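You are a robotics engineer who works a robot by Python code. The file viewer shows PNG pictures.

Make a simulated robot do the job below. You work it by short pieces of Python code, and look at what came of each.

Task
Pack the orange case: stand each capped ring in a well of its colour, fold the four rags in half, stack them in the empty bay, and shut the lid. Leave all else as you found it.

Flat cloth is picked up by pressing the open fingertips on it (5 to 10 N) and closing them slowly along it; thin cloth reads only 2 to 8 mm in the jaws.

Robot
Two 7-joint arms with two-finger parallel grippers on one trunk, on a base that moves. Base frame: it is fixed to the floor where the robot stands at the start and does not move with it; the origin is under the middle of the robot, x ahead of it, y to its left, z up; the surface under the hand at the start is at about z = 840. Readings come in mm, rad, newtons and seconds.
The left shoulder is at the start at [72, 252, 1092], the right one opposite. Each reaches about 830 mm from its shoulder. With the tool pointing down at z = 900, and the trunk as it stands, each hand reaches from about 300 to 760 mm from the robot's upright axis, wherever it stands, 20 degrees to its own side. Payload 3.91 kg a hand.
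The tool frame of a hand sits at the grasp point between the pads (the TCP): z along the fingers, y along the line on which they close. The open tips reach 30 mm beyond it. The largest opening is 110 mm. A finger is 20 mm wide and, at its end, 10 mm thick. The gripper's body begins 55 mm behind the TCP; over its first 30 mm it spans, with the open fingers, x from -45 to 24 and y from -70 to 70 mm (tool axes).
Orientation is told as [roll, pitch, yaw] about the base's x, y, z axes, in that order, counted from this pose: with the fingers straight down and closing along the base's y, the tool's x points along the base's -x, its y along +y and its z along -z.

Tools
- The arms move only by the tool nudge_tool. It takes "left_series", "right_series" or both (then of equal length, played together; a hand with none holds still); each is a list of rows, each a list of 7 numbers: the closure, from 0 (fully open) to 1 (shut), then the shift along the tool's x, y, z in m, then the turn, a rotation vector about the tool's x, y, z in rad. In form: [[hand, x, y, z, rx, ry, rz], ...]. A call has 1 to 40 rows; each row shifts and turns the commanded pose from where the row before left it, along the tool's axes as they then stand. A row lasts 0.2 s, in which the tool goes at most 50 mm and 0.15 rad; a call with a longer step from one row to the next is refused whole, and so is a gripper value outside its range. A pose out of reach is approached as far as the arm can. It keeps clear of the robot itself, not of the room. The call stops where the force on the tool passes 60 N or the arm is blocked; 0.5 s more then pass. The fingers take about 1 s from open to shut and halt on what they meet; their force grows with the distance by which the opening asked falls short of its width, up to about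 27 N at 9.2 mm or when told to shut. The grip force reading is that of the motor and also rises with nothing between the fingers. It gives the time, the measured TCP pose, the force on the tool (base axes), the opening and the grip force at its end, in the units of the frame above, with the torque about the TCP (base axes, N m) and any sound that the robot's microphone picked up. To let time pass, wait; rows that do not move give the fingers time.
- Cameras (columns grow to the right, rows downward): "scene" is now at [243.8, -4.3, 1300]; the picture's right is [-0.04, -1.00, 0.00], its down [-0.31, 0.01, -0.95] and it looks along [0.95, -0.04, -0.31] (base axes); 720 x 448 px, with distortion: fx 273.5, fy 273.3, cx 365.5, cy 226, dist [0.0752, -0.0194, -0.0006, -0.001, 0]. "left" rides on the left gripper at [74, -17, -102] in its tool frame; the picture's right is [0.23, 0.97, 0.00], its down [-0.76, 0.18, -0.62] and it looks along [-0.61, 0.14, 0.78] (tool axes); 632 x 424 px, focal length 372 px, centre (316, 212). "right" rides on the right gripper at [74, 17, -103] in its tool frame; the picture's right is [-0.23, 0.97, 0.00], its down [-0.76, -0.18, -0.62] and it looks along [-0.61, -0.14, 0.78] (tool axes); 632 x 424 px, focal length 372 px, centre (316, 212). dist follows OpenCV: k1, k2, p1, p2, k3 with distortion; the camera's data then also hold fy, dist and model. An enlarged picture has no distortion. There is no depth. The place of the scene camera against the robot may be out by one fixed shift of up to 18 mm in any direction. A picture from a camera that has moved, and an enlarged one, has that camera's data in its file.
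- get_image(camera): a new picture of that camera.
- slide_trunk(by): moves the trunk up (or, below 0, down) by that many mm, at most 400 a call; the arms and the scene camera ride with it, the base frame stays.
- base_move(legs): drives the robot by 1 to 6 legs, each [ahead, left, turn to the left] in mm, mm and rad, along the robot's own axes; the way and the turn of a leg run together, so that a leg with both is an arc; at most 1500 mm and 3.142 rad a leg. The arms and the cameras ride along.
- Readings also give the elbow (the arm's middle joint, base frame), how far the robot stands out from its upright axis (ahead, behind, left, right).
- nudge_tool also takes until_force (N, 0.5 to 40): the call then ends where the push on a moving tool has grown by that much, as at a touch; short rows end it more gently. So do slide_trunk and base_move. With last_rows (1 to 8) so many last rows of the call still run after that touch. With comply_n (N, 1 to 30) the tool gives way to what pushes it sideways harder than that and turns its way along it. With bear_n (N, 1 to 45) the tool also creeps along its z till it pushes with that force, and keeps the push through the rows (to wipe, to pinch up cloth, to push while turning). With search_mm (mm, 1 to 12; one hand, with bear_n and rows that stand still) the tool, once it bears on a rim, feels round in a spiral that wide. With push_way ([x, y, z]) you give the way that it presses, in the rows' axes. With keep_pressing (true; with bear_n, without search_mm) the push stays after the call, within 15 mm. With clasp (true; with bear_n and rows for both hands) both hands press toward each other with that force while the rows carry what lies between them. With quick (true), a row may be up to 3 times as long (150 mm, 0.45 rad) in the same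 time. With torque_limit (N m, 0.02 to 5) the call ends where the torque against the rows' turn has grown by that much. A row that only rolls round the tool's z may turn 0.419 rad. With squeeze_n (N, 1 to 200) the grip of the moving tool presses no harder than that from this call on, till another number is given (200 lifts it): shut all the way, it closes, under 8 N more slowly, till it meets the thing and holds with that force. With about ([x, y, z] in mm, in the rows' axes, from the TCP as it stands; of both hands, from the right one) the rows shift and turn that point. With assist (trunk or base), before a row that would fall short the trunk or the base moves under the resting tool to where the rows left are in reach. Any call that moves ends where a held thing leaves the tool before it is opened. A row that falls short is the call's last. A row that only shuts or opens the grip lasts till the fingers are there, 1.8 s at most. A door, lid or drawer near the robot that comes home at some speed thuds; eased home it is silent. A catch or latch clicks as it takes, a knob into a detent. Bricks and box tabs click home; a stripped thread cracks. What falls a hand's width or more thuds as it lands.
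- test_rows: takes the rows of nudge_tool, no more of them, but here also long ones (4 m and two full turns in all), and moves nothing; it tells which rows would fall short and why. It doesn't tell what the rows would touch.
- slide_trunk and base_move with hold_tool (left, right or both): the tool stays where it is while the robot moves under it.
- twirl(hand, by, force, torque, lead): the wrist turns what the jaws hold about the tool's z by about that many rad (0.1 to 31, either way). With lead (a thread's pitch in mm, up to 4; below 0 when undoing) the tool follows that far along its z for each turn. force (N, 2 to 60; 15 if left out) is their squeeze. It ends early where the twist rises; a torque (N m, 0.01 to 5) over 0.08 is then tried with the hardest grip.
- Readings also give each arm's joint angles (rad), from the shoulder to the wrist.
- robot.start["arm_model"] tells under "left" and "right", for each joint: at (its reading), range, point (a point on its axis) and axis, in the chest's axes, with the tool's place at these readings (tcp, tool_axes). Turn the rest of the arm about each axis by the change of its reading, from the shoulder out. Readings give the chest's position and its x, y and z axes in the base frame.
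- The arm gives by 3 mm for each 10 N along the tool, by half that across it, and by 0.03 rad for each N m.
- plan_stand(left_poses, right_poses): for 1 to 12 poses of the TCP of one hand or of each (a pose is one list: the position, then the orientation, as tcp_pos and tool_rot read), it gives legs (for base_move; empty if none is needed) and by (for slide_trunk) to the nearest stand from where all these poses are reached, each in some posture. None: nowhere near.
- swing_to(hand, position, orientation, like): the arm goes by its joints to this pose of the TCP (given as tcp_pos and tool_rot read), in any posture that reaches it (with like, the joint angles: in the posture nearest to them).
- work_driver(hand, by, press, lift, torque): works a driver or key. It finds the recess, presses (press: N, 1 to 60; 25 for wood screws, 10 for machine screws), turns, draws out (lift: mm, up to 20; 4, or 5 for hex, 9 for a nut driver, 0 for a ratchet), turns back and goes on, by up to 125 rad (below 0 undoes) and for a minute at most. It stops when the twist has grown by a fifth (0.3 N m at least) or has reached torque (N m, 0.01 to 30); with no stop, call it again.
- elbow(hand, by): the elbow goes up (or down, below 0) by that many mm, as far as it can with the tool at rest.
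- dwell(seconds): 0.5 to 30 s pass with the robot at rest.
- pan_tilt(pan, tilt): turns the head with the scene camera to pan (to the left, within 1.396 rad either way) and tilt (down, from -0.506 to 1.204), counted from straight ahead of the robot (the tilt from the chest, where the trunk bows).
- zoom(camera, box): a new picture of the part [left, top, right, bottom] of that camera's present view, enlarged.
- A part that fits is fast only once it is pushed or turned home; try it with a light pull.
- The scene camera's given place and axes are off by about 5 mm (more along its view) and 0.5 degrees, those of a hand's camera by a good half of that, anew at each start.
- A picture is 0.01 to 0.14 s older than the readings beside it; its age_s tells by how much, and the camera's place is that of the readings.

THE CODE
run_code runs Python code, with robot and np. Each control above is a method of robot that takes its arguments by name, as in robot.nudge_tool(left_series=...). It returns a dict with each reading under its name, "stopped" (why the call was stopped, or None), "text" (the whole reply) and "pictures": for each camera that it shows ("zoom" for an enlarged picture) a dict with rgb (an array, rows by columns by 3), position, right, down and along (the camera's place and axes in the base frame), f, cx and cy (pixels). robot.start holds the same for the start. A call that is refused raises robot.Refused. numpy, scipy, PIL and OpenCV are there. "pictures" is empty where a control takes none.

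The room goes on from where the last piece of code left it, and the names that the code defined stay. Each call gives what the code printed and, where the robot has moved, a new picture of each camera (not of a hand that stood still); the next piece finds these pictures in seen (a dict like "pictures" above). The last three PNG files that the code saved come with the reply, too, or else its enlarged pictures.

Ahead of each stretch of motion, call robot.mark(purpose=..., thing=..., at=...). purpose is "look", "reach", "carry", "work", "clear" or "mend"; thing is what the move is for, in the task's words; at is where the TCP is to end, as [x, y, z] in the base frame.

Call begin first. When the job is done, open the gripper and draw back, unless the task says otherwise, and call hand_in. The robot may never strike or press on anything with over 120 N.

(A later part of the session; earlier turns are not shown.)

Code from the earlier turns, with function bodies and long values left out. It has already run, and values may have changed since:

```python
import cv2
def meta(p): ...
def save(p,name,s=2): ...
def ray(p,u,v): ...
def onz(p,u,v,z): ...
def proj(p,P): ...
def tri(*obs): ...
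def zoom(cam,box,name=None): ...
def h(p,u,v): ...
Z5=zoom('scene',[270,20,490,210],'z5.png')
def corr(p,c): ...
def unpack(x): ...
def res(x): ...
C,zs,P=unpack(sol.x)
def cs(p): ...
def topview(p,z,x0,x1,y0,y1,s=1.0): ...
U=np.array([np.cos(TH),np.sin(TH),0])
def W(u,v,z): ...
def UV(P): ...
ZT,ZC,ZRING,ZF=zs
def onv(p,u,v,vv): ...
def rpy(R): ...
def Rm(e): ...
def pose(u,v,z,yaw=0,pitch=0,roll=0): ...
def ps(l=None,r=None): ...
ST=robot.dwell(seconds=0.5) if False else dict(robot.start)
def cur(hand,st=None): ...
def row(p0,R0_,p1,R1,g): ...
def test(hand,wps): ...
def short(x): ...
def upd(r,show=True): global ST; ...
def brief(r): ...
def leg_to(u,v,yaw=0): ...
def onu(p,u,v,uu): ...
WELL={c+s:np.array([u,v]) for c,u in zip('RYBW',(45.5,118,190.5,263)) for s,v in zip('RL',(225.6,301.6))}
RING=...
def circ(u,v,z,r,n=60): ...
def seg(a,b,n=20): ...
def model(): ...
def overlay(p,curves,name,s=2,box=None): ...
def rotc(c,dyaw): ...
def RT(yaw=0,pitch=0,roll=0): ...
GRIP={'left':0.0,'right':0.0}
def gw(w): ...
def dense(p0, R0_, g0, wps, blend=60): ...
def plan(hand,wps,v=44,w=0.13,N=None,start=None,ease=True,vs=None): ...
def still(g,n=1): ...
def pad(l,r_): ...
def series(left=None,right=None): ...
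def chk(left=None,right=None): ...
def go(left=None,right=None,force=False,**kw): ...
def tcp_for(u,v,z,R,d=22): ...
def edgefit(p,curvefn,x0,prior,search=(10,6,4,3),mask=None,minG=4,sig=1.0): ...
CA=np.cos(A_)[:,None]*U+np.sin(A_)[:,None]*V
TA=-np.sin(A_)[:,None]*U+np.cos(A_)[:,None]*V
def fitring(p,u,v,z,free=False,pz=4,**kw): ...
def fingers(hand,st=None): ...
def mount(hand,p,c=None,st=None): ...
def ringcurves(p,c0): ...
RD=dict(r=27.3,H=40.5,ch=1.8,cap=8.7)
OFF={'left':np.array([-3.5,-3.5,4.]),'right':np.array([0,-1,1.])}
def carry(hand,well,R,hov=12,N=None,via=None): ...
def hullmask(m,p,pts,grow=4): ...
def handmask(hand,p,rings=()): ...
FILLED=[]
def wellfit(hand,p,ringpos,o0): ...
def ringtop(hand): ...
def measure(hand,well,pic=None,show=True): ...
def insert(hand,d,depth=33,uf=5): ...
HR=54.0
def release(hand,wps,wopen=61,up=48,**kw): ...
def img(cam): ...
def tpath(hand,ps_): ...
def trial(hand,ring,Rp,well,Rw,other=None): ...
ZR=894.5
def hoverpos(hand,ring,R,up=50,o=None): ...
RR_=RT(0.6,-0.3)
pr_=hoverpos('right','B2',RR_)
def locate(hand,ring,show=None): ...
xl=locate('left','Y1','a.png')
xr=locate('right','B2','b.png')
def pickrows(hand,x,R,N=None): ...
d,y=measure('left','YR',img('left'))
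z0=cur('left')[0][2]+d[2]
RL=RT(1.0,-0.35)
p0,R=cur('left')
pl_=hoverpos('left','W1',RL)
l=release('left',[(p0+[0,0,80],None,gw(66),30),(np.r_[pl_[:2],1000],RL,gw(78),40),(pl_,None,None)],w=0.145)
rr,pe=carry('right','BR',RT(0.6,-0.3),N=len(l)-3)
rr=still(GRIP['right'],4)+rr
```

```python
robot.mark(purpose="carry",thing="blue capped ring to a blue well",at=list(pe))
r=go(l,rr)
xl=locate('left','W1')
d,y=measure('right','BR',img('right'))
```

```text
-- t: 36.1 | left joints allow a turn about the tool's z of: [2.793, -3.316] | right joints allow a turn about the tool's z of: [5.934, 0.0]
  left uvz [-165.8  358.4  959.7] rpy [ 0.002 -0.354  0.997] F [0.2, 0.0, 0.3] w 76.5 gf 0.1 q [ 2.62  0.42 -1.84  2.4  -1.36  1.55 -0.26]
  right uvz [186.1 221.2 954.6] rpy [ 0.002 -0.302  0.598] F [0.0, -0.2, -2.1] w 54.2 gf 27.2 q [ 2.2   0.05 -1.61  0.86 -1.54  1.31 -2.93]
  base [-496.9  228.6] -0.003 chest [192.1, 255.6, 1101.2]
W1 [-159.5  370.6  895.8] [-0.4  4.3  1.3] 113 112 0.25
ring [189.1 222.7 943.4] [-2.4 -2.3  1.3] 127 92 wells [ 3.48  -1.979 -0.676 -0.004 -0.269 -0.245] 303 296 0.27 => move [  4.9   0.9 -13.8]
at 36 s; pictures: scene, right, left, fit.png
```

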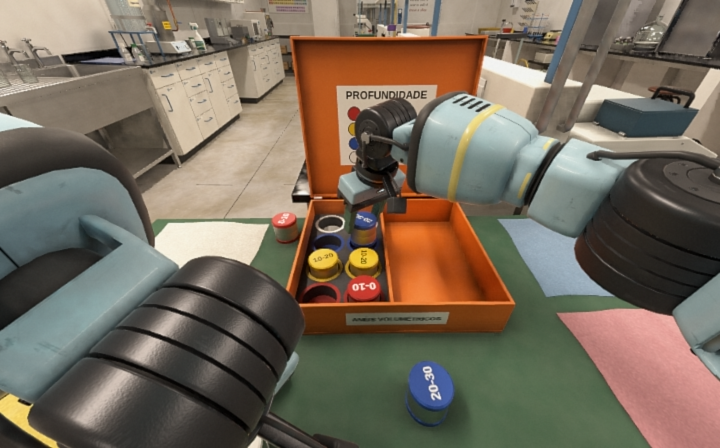

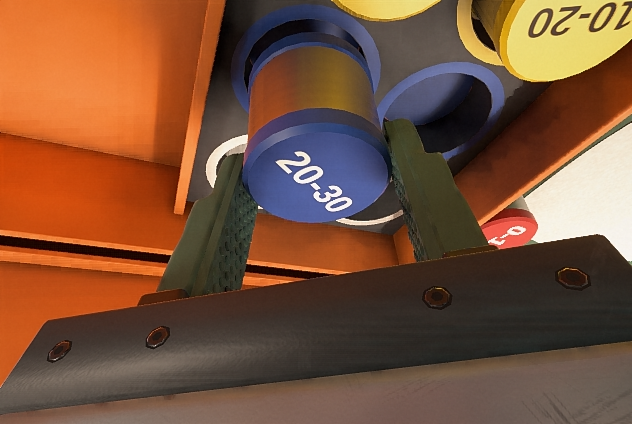

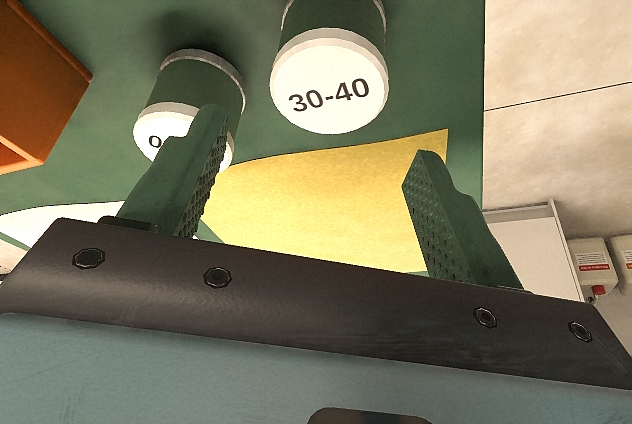

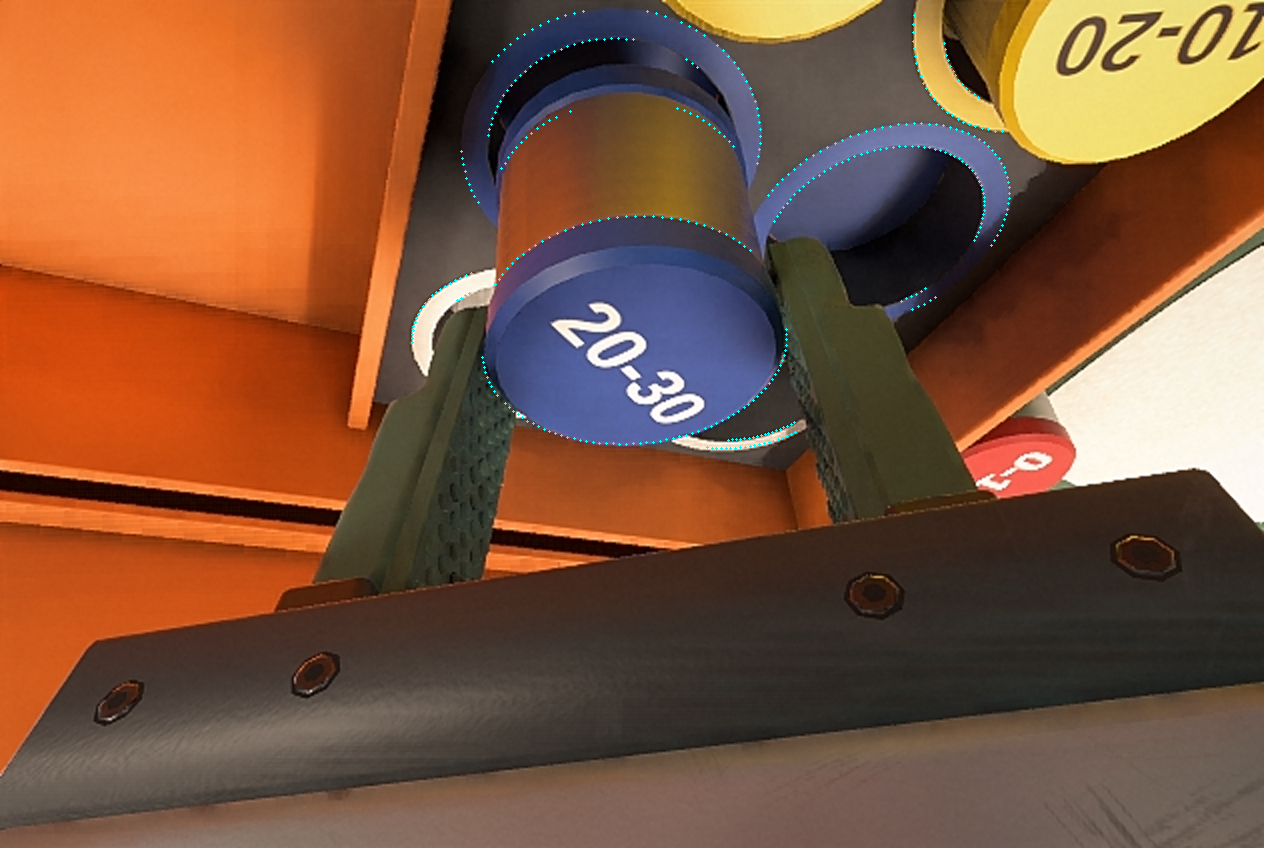

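```python
def ringcurves(p,c0):
    d=p['position']-c0;d[2]=0;d/=np.linalg.norm(d);f=CA@d
    def fn(x):
        c=W(x[0],x[1],x[2]);r=RD['r'];H=x[3] if len(x)>3 else RD['H'];rb=x[4] if len(x)>4 else RD['rb'];cap=x[5] if len(x)>5 else RD['cap']
        P=np.r_[c+r*CA-[0,0,RD['ch']],c+r*CA-[0,0,cap],c+rb*CA-[0,0,H]]
        return P,np.r_[TA,TA,TA],np.r_[f<0.2,f>0.55,f>0.45]
    return fn
RD.update(H=45,rb=26,cap=9)
p=mount('right',zoom('right',[200,0,440,240]))
x,i=edgefit(p,ringcurves(p,W(189,223,0)),[189.1,222.7,943.4,45,26,9],np.array([5,5,5,3,1,1]),search=(10,6,4,3));print(x,i['n'],i['inl'],i['med'])
RD.update(H=float(x[3]),rb=float(x[4]),cap=float(x[5]))
overlay(p,[i['P']],'a.png')
d,y=measure('right','BR',img('right'),show=False);xl=locate('left','W1')
```

```text
[191.2548 223.9784 942.0225  47.1613  26.5359  10.2444] 144 123 0.44
ring [191.2 223.9 942. ] [-0.3 -1.1 -0.1] 146 131 wells [ 3.488 -1.976 -0.675 -0.004 -0.26  -0.253] 319 310 0.27 => move [  2.7  -0.3 -12.4]
W1 [-158.9  372.2  894.4] [ 0.2  5.9 -0.1] 113 112 0.26
at 36 s; pictures: a.png
```

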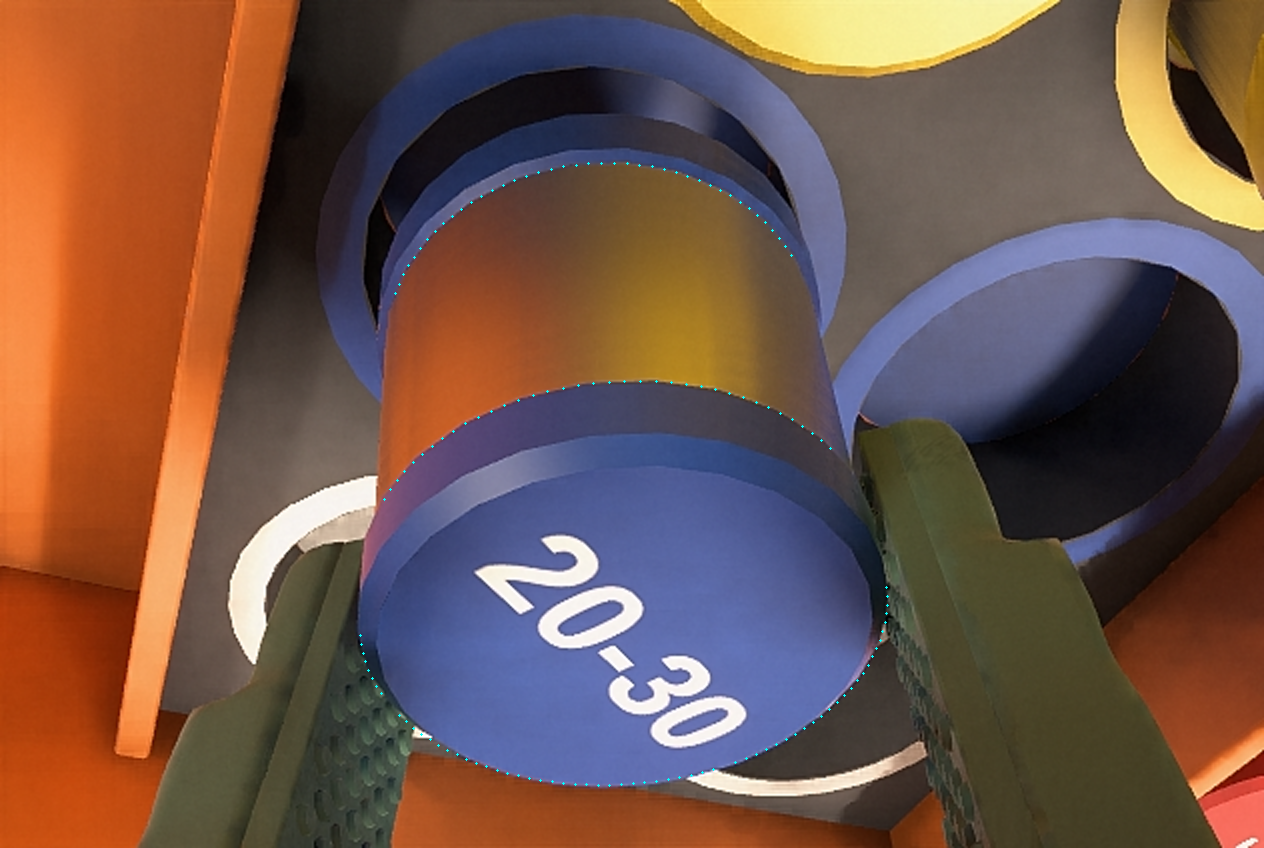

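```python
d[:2]=[3.1,-0.1];OFF['right']=np.array([3.,-1.5,-0.7])
robot.mark(purpose="carry",thing="blue capped ring into the blue well",at=list(cur('right')[0]+[0,0,d[2]-28]))
z0=cur('right')[0][2]+d[2];r=insert('right',d)
def trial2(hand,ring,Rp,well,Rw,du):
    a=tcp_for(RING[ring][0]-du,RING[ring][1],887,Rp);b=tcp_for(WELL[well][0]-du,WELL[well][1],894,Rw);up=np.array([0,0,100])
    rows=tpath(hand,[(a+up,Rp),(a,Rp),(a+up,Rp),(b+up,Rw),(b,Rw)])
    oh='left' if hand=='right' else 'right';orow=tpath(oh,[(W(-100,560,1010) if oh=='left' else W(-100,-120,1010),RT(0))])
    return chk(**{hand:still(.5)+rows,oh:orow})
for du in(80,95):
    print(du,trial2('right','B1',RT(0.3,-0.15),'BL',RT(0.7,-0.15),du))
    print(du,trial2('left','W2',RT(1.0,-0.35),'WL',RT(0.6,-0.35),du))
    print(du,trial2('left','W2',RT(1.0,-0.35),'WR',RT(0.,-0.35),du))
    print(du,trial2('left','R2',RT(0,-0.05),'RL',RT(0.75,-0.05),du))
    print(du,trial2('left','R2',RT(0,-0.05),'RL',RT(-0.7,-0.05),du))
```

```text
-- t: 38.8 | right joints allow a turn about the tool's z of: [5.934, 0.0] | stopped in row 10 (right hand): the force on the tool changed by as much as was asked; the commanded pose now lies on the row's line, as far along as the tool got
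  left uvz [-165.7  358.3  959.8] rpy [ 0.002 -0.354  0.997] F [0.1, 0.2, -0.1] w 76.5 gf 0.0 q [ 2.62  0.42 -1.84  2.4  -1.36  1.55 -0.26]
  right uvz [189.4 221.2 915.6] rpy [ 0.002 -0.302  0.596] F [-0.2, 0.0, -1.9] w 54.2 gf 27.2 q [ 2.14  0.04 -1.63  0.85 -1.57  1.25 -2.93]
  base [-496.9  228.6] -0.003 chest [192.0, 255.6, 1101.1]
went in by 26.6
80 every row is in reach
80 every row is in reach
80 every row is in reach
80 every row is in reach
80 every row is in reach
95 right hand would fall short: row 2, 4 (row 2: the arm would meet the robot's body; short by 10.0 mm and 0.0 rad; another posture of the arm reaches the last pose; with assist the robot looks for a place from which the rows are in reach)
95 every row is in reach
95 every row is in reach
95 every row is in reach
95 every row is in reach
at 39 s; pictures: scene, right
```

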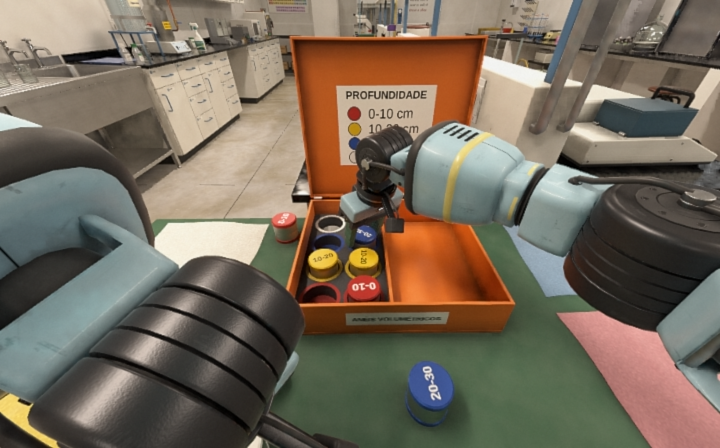

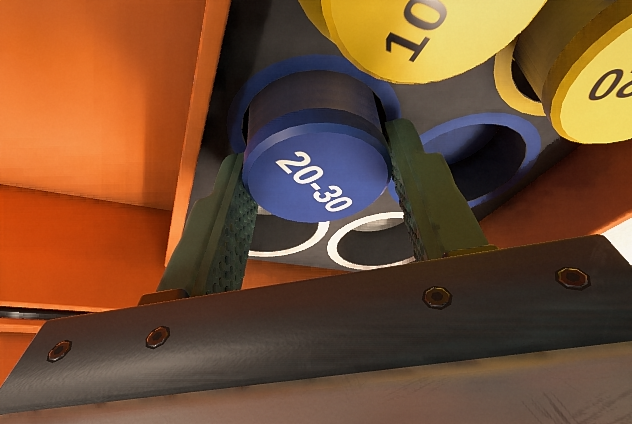

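```python
FILLED.append('BR')
l,pe=pickrows('left',xl,RL,N=4)
robot.mark(purpose="reach",thing="white capped ring",at=list(pe))
r=go(l)
assert 52<ST['left_grip_width']<57
RR_=RT(0.6,-0.15)
p0,R=cur('right');pr_=hoverpos('right','B1',RR_,o=np.array([1,0,-1.]))
rr=release('right',[(p0+[0,0,80],None,gw(66),30),(W(40,130,1005),None,gw(78),60),(np.r_[pr_[:2],1000],RR_,gw(78),30),(pr_,None,None)])
p0,R=cur('left');pw=W(60,420,1015)
l=plan('left',[(p0+[0,0,100],R,None,30),(pw,RT(0.2,-0.35),None)],v=40,N=len(rr)-2)
robot.mark(purpose="reach",thing="second blue capped ring",at=list(pr_))
r=go(l,rr)
OFF['right'],keep=np.array([1,0,-1.]),OFF['right'];xr=locate('right','B1');OFF['right']=keep
```

```text
-- t: 40.5 | left_mean force: [0.62, -0.41, 0.42] | right_mean force: [-0.2, 0.01, -2.08] | left joints allow a turn about the tool's z of: [2.793, -3.142]
  left uvz [-162.5  365.9  906.6] rpy [ 0.    -0.347  0.999] F [1.1, -0.9, 0.8] w 53.5 gf 26.9 q [ 2.5   0.41 -1.95  2.42 -1.55  1.5  -0.2 ]
  right uvz [189.6 221.  915.6] rpy [ 0.002 -0.302  0.596] F [-0.1, 0.1, -2.1] w 54.2 gf 27.2 q [ 2.14  0.04 -1.63  0.85 -1.57  1.25 -2.93]
  base [-496.9  228.6] -0.003 chest [192.2, 255.5, 1101.1]
-- t: 43.7 | left joints allow a turn about the tool's z of: [1.047, -4.712] | right joints allow a turn about the tool's z of: [5.061, -0.873]
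  left uvz [  59.7  420.3 1015.5] rpy [-0.001 -0.354  0.205] F [0.2, 0.3, -2.3] w 53.5 gf 26.5 q [ 2.52  0.69 -1.8   1.83 -1.6   1.44 -1.8 ]
  right uvz [-102.8  142.1  957.7] rpy [ 0.003 -0.15   0.606] F [-0.2, -0.1, 0.3] w 78.2 gf 0.2 q [ 2.31  0.59 -1.61  2.22 -1.51  1.45 -2.12]
  base [-496.9  228.6] -0.003 chest [192.1, 255.5, 1102.0]
B1 [-98.6 144.7 891.9] [ 3.1 -1.1 -2.6] 148 148 0.24
at 44 s; pictures: scene, right, left
```

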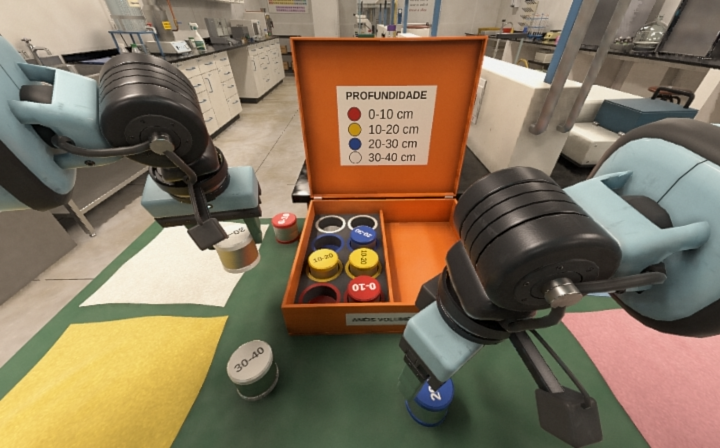

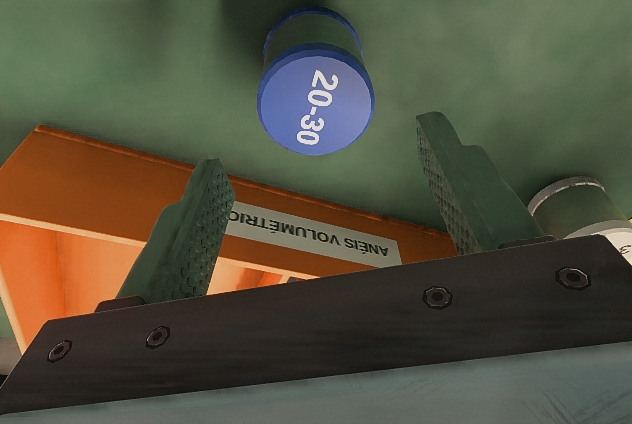

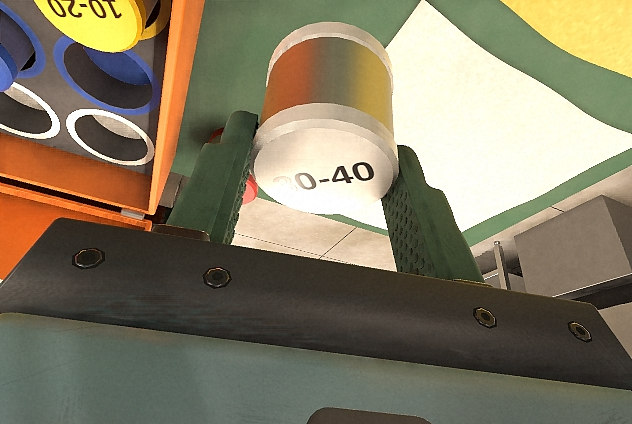

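```python
xr=xr+[-0.7,-0.4,0.8]
rr,pe=pickrows('right',xr,RR_,N=4)
robot.mark(purpose="reach",thing="second blue capped ring",at=list(pe))
r=go(right=rr);assert 52<ST['right_grip_width']<57
p0,R=cur('right')
robot.mark(purpose="carry",thing="white and blue capped rings toward the far wells",at=list(W(25,100,1005)))
r=go(right=plan('right',[(p0+[0,0,95],R,None,30),(W(-60,100,1005),None,None)],v=40))
r=upd(robot.base_move(legs=[leg_to(-412,228.6,-0.003)]))
```

```text
-- t: 45.3 | left_mean force: [0.16, 0.09, -2.41] | right_mean force: [-0.16, 0.14, 0.15] | right joints allow a turn about the tool's z of: [5.061, -0.873]
  left uvz [  59.3  420.4 1015.5] rpy [-0.001 -0.354  0.205] F [0.2, 0.0, -2.5] w 53.5 gf 27.0 q [ 2.52  0.69 -1.8   1.83 -1.6   1.44 -1.8 ]
  right uvz [-102.3  142.6  905.7] rpy [-0.005 -0.152  0.603] F [-0.4, 0.5, 0.2] w 54.0 gf 27.2 q [ 2.23  0.57 -1.7   2.23 -1.65  1.39 -2.08]
  base [-496.9  228.6] -0.003 chest [192.1, 255.6, 1101.5]
-- t: 46.7 | right joints allow a turn about the tool's z of: [5.411, -0.698]
  left uvz [  59.5  420.4 1015.6] rpy [-0.001 -0.354  0.205] F [0.0, 0.1, -2.2] w 53.5 gf 26.9 q [ 2.52  0.69 -1.79  1.83 -1.6   1.45 -1.8 ]
  right uvz [ -59.4   98.8 1005.5] rpy [-0.003 -0.152  0.601] F [-0.1, 0.1, -2.3] w 54.0 gf 27.4 q [ 2.38  0.7  -1.56  2.09 -1.4   1.53 -2.34]
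  base [-496.9  228.6] -0.003 chest [192.2, 255.5, 1100.9]
-- t: 48.1
  left uvz [ 144.8  419.7 1015.1] rpy [-0.002 -0.352  0.205] F [0.5, 0.2, -2.6] w 53.5 gf 26.9 q [ 2.52  0.69 -1.79  1.83 -1.6   1.45 -1.8 ]
  right uvz [  25.8   98.7 1004.9] rpy [-0.003 -0.152  0.601] F [0.1, -0.1, -2.3] w 54.0 gf 27.0 q [ 2.38  0.69 -1.56  2.09 -1.4   1.53 -2.34]
  base [-413.5  229. ] -0.008 chest [273.8, 230.1, 1100.8]
at 48 s; pictures: scene, right, left
```

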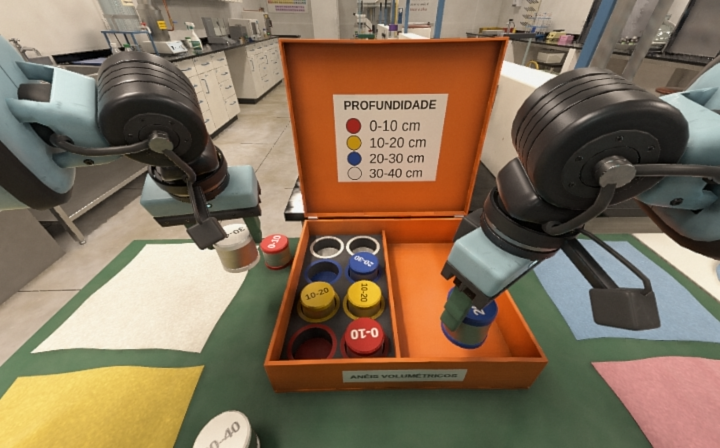

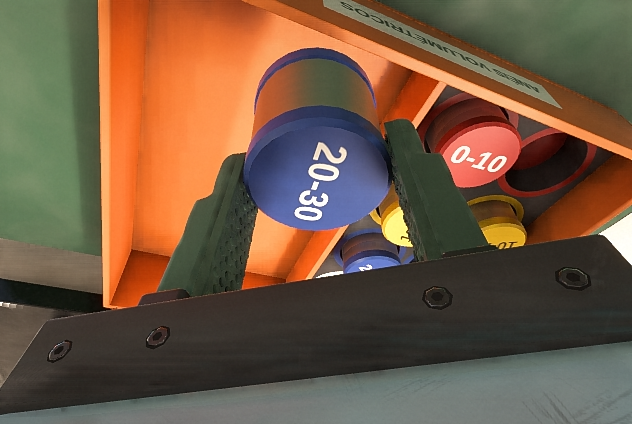

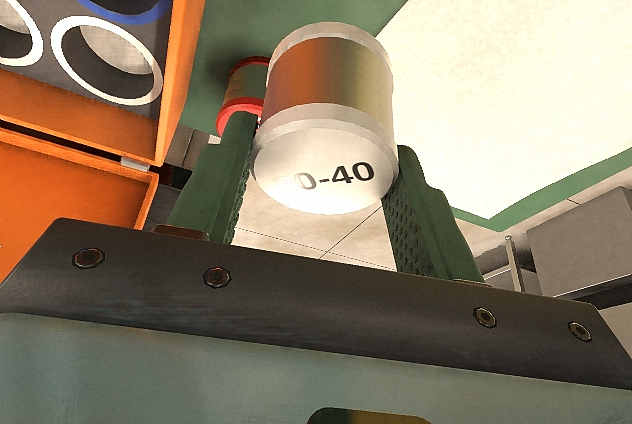

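```python
def sc(p): return corr(p,rotc(C['s'],ST['robot x, y, heading'][2]-0.007))
ZA=sc(zoom('scene',[265,25,345,85],'a.png'));ZB=sc(zoom('scene',[445,25,525,85],'b.png'));ZD=mount('left',zoom('left',[60,120,220,250],'c.png'))
```

```text
at 48 s; pictures: a.png, b.png, c.png
```

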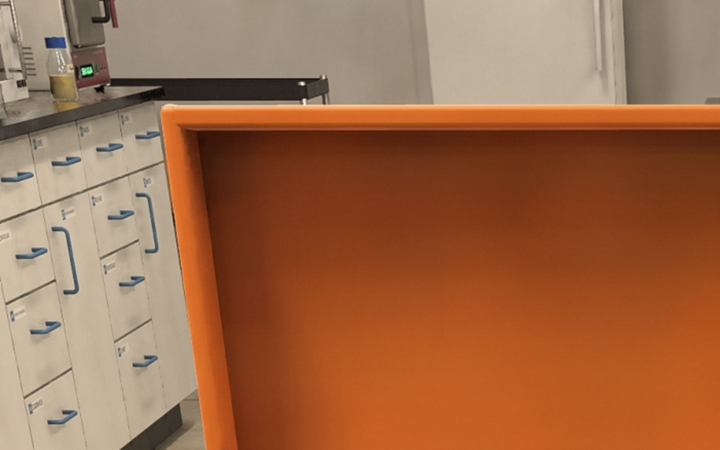

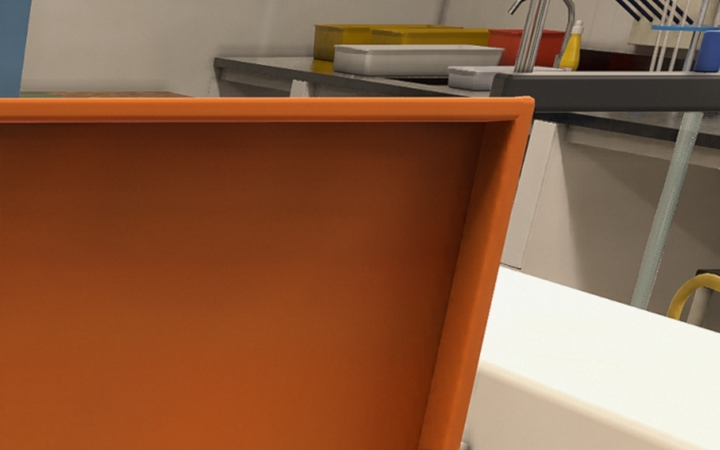

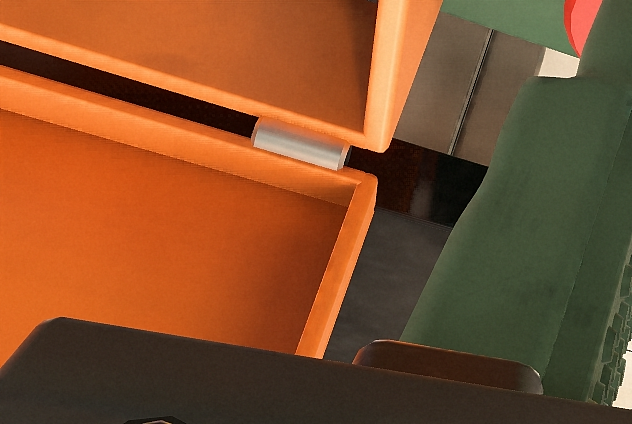

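```python
print('TL',UV(tri((ZA,161,105),(cs(Z5),156,34))[0]),'TR',UV(tri((ZB,534,97),(cs(Z5),556,38))[0]))
print('TL v',UV(onv(ZA,161,105,350)),'TR v',UV(onv(ZB,534,97,0)))
print('inner lip',UV(onv(ZB,517,121,5)),'inner panel',UV(onv(ZB,486,123,5)))
print('case FL',UV(onz(ZD,386,153,ZC+1)),'hinge',UV(onz(ZD,300,143,ZC+4)),'lid BL',UV(onz(ZD,377,177,ZC+7)))
```

```text
TL [ 337.1  349.3 1229.2] TR [ 338.    -0.8 1230.4]
TL v [ 340.5  350.  1229.7] TR v [ 336.1    0.  1230.6]
inner lip [ 329.9    5.  1226.9] inner panel [ 344.3    5.  1225.7]
case FL [314.3 350.6 914.4] hinge [316.4 332.  917.4] lid BL [316.3 350.4 920.4]
at 48 s; pictures: none, as the robot has not moved
```

```python
def carry2(hand,well,R,hov=12,N=None):
    p0,R0_=cur(hand);o=OFF[hand]
    pe=tcp_for(WELL[well][0]+o[0],WELL[well][1]+o[1],ZF+hov+HR-8.5+o[2],R)
    b=pe+[0,0,945-ZF-hov]
    return plan(hand,[(b,R,None,25),(pe,None,None)],v=36,N=N),pe
OFF['left']=np.array([-1.,0.5,1.5])
l,pe=carry2('left','WL',RT(0.6,-0.35))
robot.mark(purpose="carry",thing="white capped ring to a white well",at=list(pe))
r=go(l)
d,y=measure('left','WL',img('left'))
```

```text
-- t: 50.3 | left joints allow a turn about the tool's z of: [1.396, -4.538]
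  left uvz [255.7 298.  956.3] rpy [ 0.002 -0.354  0.603] F [0.2, 0.0, -2.3] w 53.5 gf 26.9 q [ 2.31  0.1  -1.83  1.04 -1.63  1.46 -1.6 ]
  right uvz [  25.3   98.7 1005.3] rpy [-0.005 -0.152  0.601] F [-0.2, 0.0, -2.3] w 54.0 gf 27.0 q [ 2.38  0.69 -1.56  2.09 -1.4   1.53 -2.34]
  base [-413.1  228.9] -0.008 chest [273.4, 230.2, 1100.9]
ring [260.5 302.8 945.7] [-1.5  0.5  1.5] 140 119 wells [-1.   0.5  1.5  0.   0.   0. ] 0 0 nan => move [  1.5  -0.7 -14. ]
at 50 s; pictures: scene, left, fit.png
```

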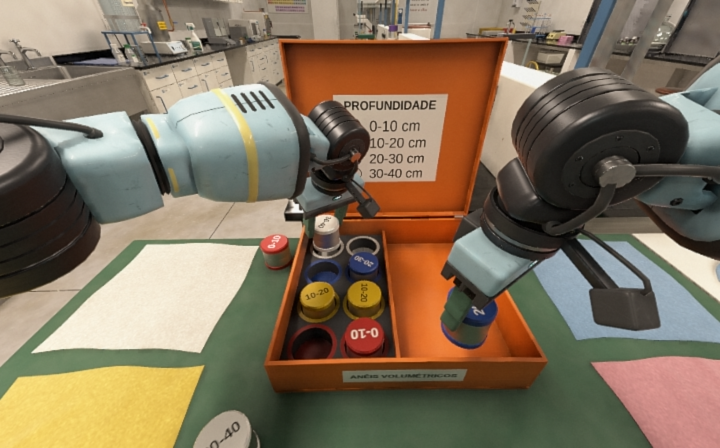

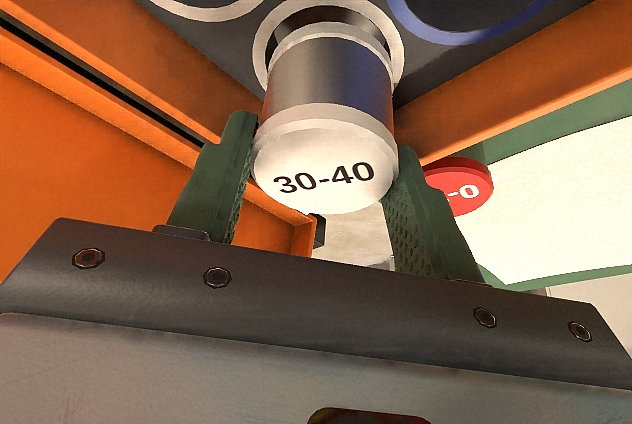

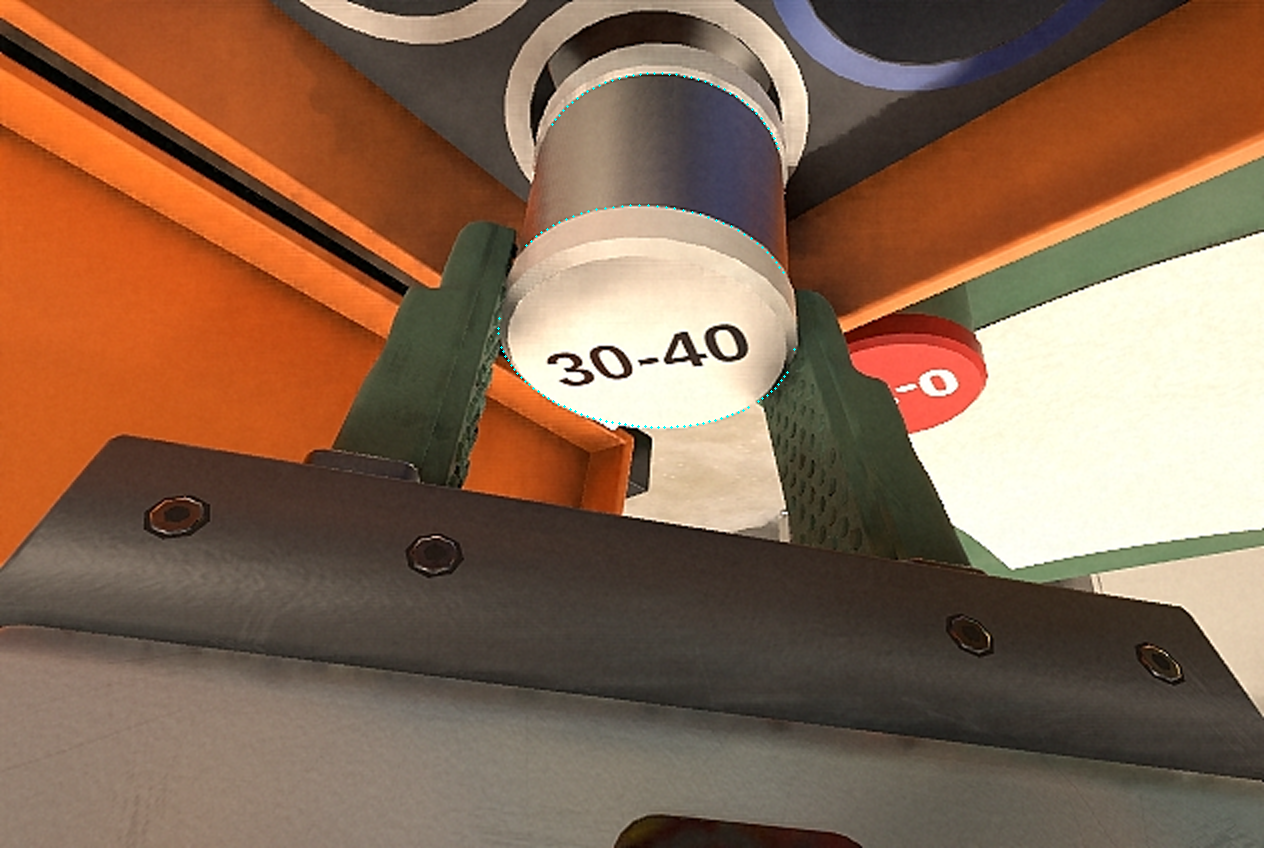

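```python
def hullmask(m,p,pts,grow=4):
    pts=pts[((pts-p['position'])@p['along'])/np.linalg.norm(pts-p['position'],axis=1)>0.4]
    if len(pts)<3: return
    uv=cv2.convexHull(proj(p,pts).astype(np.float32)).astype(np.int32);cv2.fillConvexPoly(m,uv,0);cv2.polylines(m,[uv],True,0,2*grow)
d,y=measure('left','WL',img('left'))
```

```text
ring [260.5 302.8 945.7] [-1.5  0.5  1.5] 141 120 wells [ 0.184  0.706  3.491  0.008 -0.105 -0.291] 204 202 0.24 => move [  2.7  -0.4 -12. ]
at 50 s; pictures: fit.png
```

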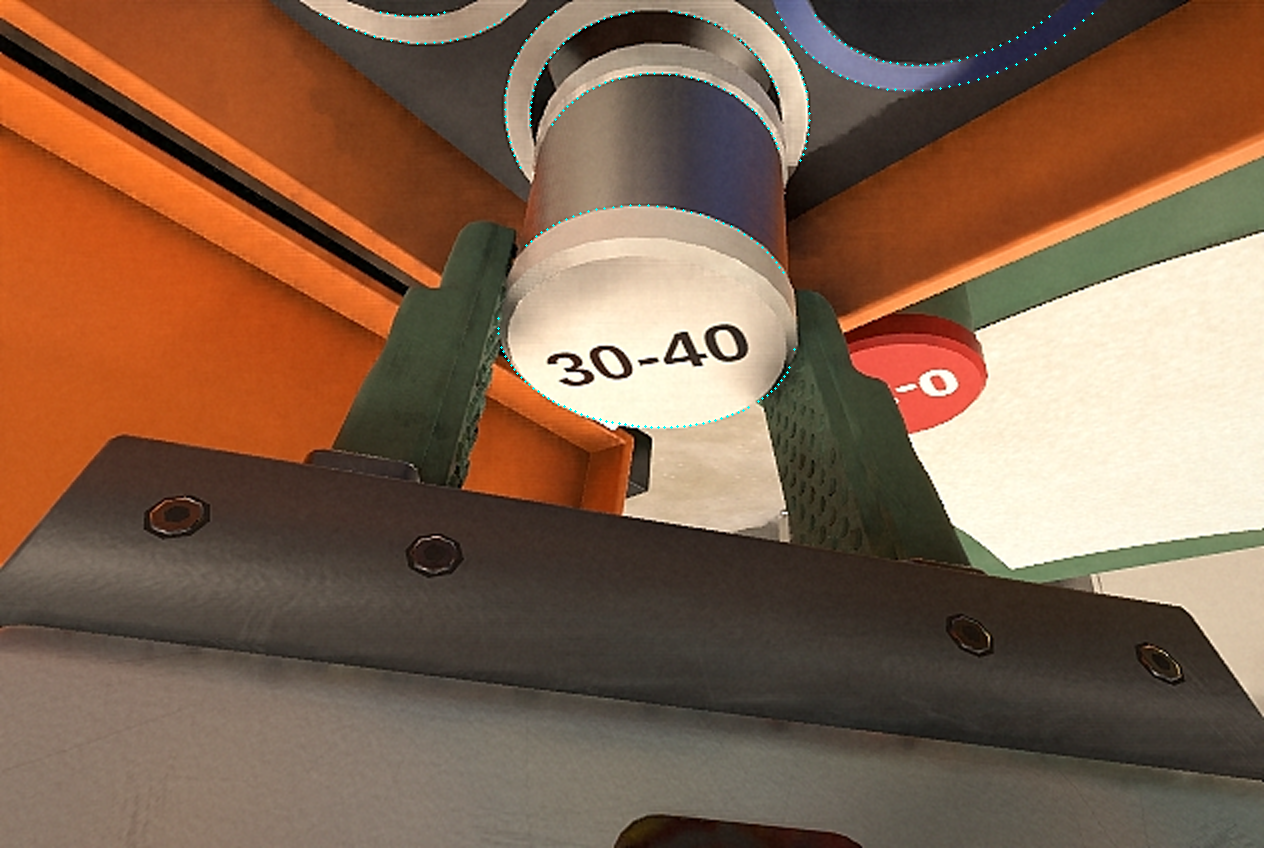

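```python
d[:2]=[2.2,-0.6];OFF['left']=np.array([0.3,0.5,3.])
robot.mark(purpose="carry",thing="white capped ring into the white well",at=list(cur('left')[0]+[0,0,d[2]-28]))
z0=cur('left')[0][2]+d[2];r=insert('left',d)
```

```text
-- t: 52.9 | left joints allow a turn about the tool's z of: [1.396, -4.538] | stopped in row 10 (left hand): the force on the tool changed by as much as was asked; the commanded pose now lies on the row's line, as far along as the tool got
  left uvz [258.2 297.5 916.3] rpy [-0.002 -0.356  0.605] F [2.6, -0.6, -1.7] w 53.5 gf 27.4 q [ 2.25  0.1  -1.85  1.04 -1.66  1.41 -1.57]
  right uvz [  25.4   98.7 1005.1] rpy [-0.003 -0.152  0.601] F [-0.2, 0.0, -2.2] w 54.0 gf 27.3 q [ 2.38  0.69 -1.56  2.09 -1.4   1.53 -2.34]
  base [-413.1  228.9] -0.008 chest [273.5, 230.1, 1100.8]
went in by 28.0
at 53 s; pictures: scene, left
```

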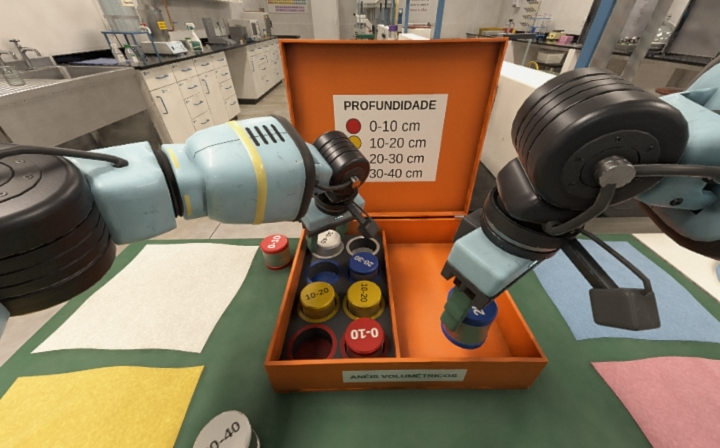

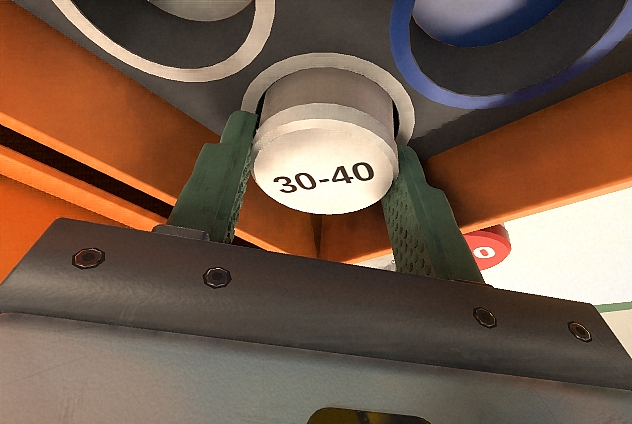

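```python
FILLED.append('WL')
RL=RT(0.95,-0.35)
p0,R=cur('left');pl_=hoverpos('left','W2',RL,o=np.array([0,4,0.]))
l=release('left',[(p0+[0,0,80]-15*U,None,gw(66),30),(W(100,390,1005),None,gw(74),80),(np.r_[pl_[:2],1000],RL,gw(74),30),(pl_,None,None)],wopen=60)
rr,pe=carry2('right','BL',RT(0.7,-0.15),N=len(l)-6)
rr=still(GRIP['right'],7)+rr
print(len(l),len(rr))
robot.mark(purpose="carry",thing="second blue capped ring to a blue well",at=list(pe))
r=go(l,rr)
OFF['left'],keep=np.array([0,4,0.]),OFF['left'];xl=locate('left','W2');OFF['left']=keep
d,y=measure('right','BL',img('right'))
```

```text
14 17
-- t: 57.0 | left joints allow a turn about the tool's z of: [2.618, -3.316] | right joints allow a turn about the tool's z of: [5.76, -0.175]
  left uvz [-70.  379.4 959.3] rpy [ 0.002 -0.349  0.947] F [0.2, -0.1, 0.2] w 73.2 gf 0.1 q [ 2.55  0.53 -1.8   2.42 -1.43  1.62 -0.36]
  right uvz [190.  298.6 954.9] rpy [-0.006 -0.154  0.702] F [-0.1, 0.0, -2.2] w 54.0 gf 26.4 q [ 2.22 -0.08 -1.6   0.96 -1.51  1.46 -2.8 ]
  base [-413.  229.] -0.008 chest [273.3, 230.4, 1100.9]
W2 [-66.1 385.3 894.5] [-1.2  4.5  0. ] 106 106 0.25
ring [193.8 300.6 941.6] [ 1.1 -0.1 -0.1] 140 133 wells [ 3.565 -1.802 -0.181 -0.002 -0.078 -0.156] 361 351 0.25 => move [  0.3  -0.8 -11.5]
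at 57 s; pictures: scene, right, left, fit.png
```

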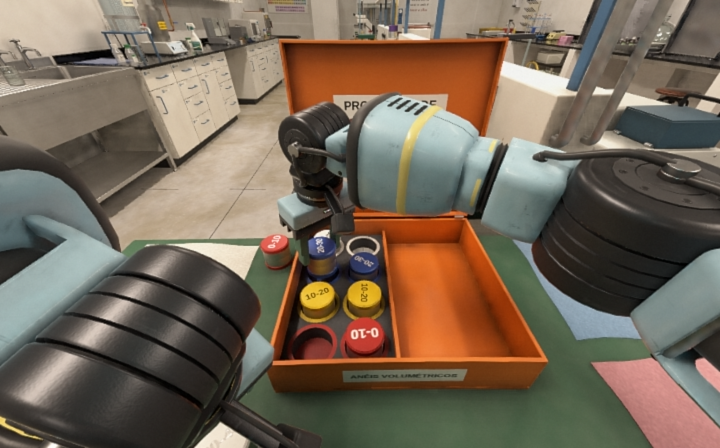

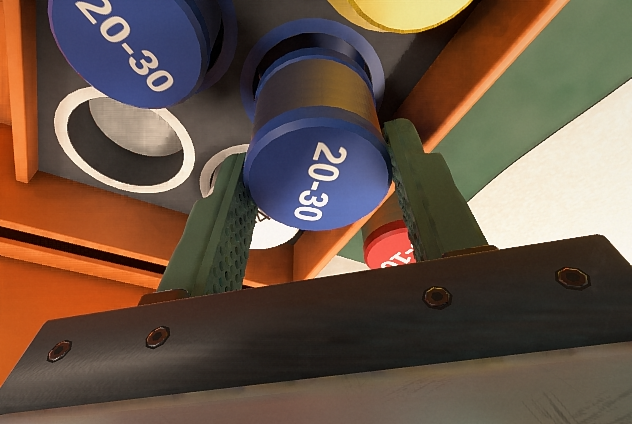

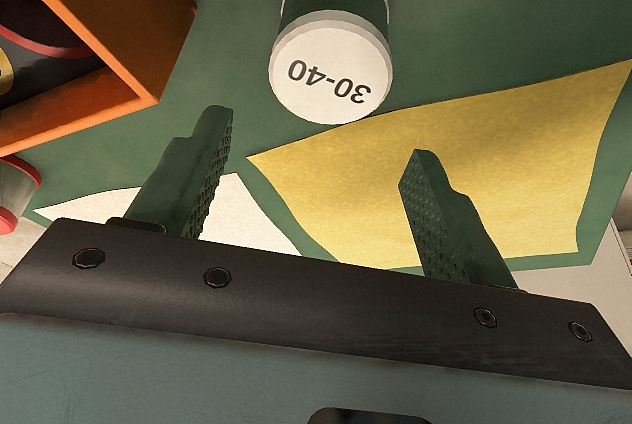

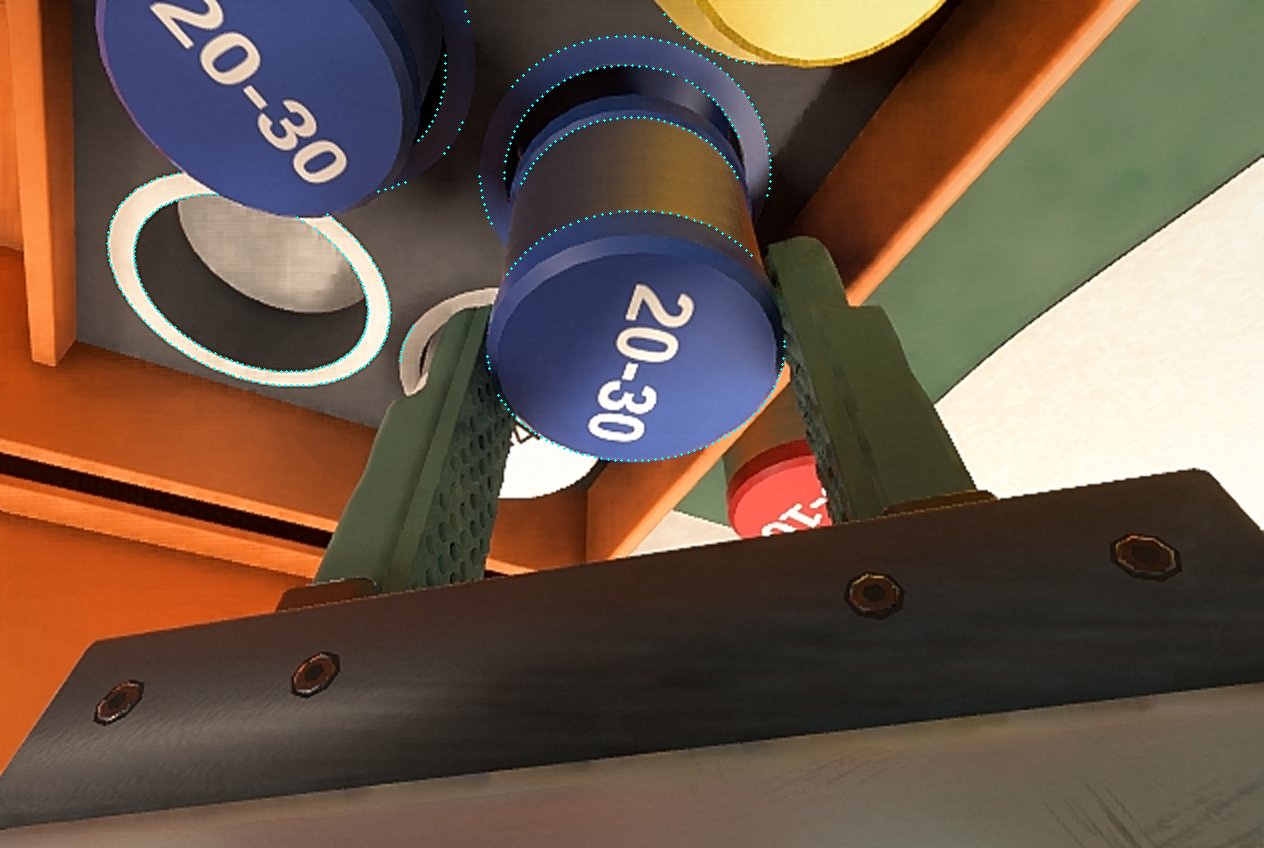

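```python
d[:2]=[0.7,-0.5]
robot.mark(purpose="carry",thing="second blue capped ring into the blue well",at=list(cur('right')[0]+[0,0,d[2]-28]))
z0=cur('right')[0][2]+d[2];r=insert('right',d);assert z0-cur('right')[0][2]>25
FILLED.append('BL')
l,pe=pickrows('left',xl,RL,N=4)
robot.mark(purpose="reach",thing="second white capped ring",at=list(pe))
r=go(l);assert 52<ST['left_grip_width']<57
p0,R=cur('right')
rr=release('right',[(p0+[0,0,80],None,gw(66),30),(W(20,30,1010),RT(0.1,-0.1),gw(60))],wopen=60)
OFF['left']=np.array([1.,0.,2.])
l,pe=carry('left','WR',RT(-0.4,-0.35),N=len(rr)+2)
l=still(GRIP['left'],3)+l
print(len(l),len(rr))
robot.mark(purpose="carry",thing="second white capped ring to a white well",at=list(pe))
r=go(l,rr)
d,y=measure('left','WR',img('left'))
```

```text
-- t: 59.8 | right joints allow a turn about the tool's z of: [5.76, -0.175] | stopped in row 10 (right hand): the force on the tool changed by as much as was asked; the commanded pose now lies on the row's line, as far along as the tool got
  left uvz [-70.2 379.3 959.3] rpy [ 0.002 -0.349  0.945] F [0.5, 0.0, 0.0] w 73.2 gf 0.0 q [ 2.55  0.53 -1.8   2.42 -1.43  1.62 -0.36]
  right uvz [190.7 298.2 914.7] rpy [-0.005 -0.152  0.701] F [-0.3, 0.2, -2.0] w 54.0 gf 27.4 q [ 2.16 -0.08 -1.63  0.98 -1.54  1.4  -2.79]
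  base [-413.1  228.9] -0.008 chest [273.1, 230.3, 1101.1]
went in by 28.7
-- t: 61.4 | left_mean force: [0.24, -0.25, 0.19] | right_mean force: [-0.18, 0.15, -2.11] | left joints allow a turn about the tool's z of: [2.618, -3.316]
  left uvz [-69.7 379.1 906.8] rpy [ 0.003 -0.347  0.947] F [0.2, -0.8, 0.1] w 53.8 gf 27.0 q [ 2.43  0.5  -1.9   2.44 -1.6   1.58 -0.29]
  right uvz [190.9 298.1 914.8] rpy [-0.005 -0.152  0.701] F [-0.1, 0.2, -2.1] w 54.0 gf 27.1 q [ 2.16 -0.08 -1.63  0.98 -1.54  1.4  -2.79]
  base [-413.  229.] -0.008 chest [273.2, 230.1, 1101.1]
19 13
-- t: 65.9 | left joints allow a turn about the tool's z of: [0.349, -5.585] | right joints allow a turn about the tool's z of: [5.061, -1.047]
  left uvz [257.  229.9 958.7] rpy [ 0.002 -0.356 -0.399] F [0.2, 0.3, -2.2] w 53.8 gf 27.3 q [ 2.23  0.12 -1.66  1.06 -1.61  1.27 -2.56]
  right uvz [  20.4   29.3 1009.4] rpy [ 0.003 -0.098  0.097] F [-0.1, 0.0, 0.1] w 60.0 gf 0.0 q [ 2.4   0.86 -1.56  2.13 -1.37  1.62 -1.97]
  base [-413.1  228.9] -0.008 chest [273.3, 230.4, 1100.3]
ring [263.2 228.1 948.3] [-0.9  1.1  1.7] 139 127 wells [ 1.449 -1.723  2.44  -0.001  0.059 -0.05 ] 122 119 0.25 => move [  1.2  -4.2 -15.6]
at 66 s; pictures: scene, right, left, fit.png
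```

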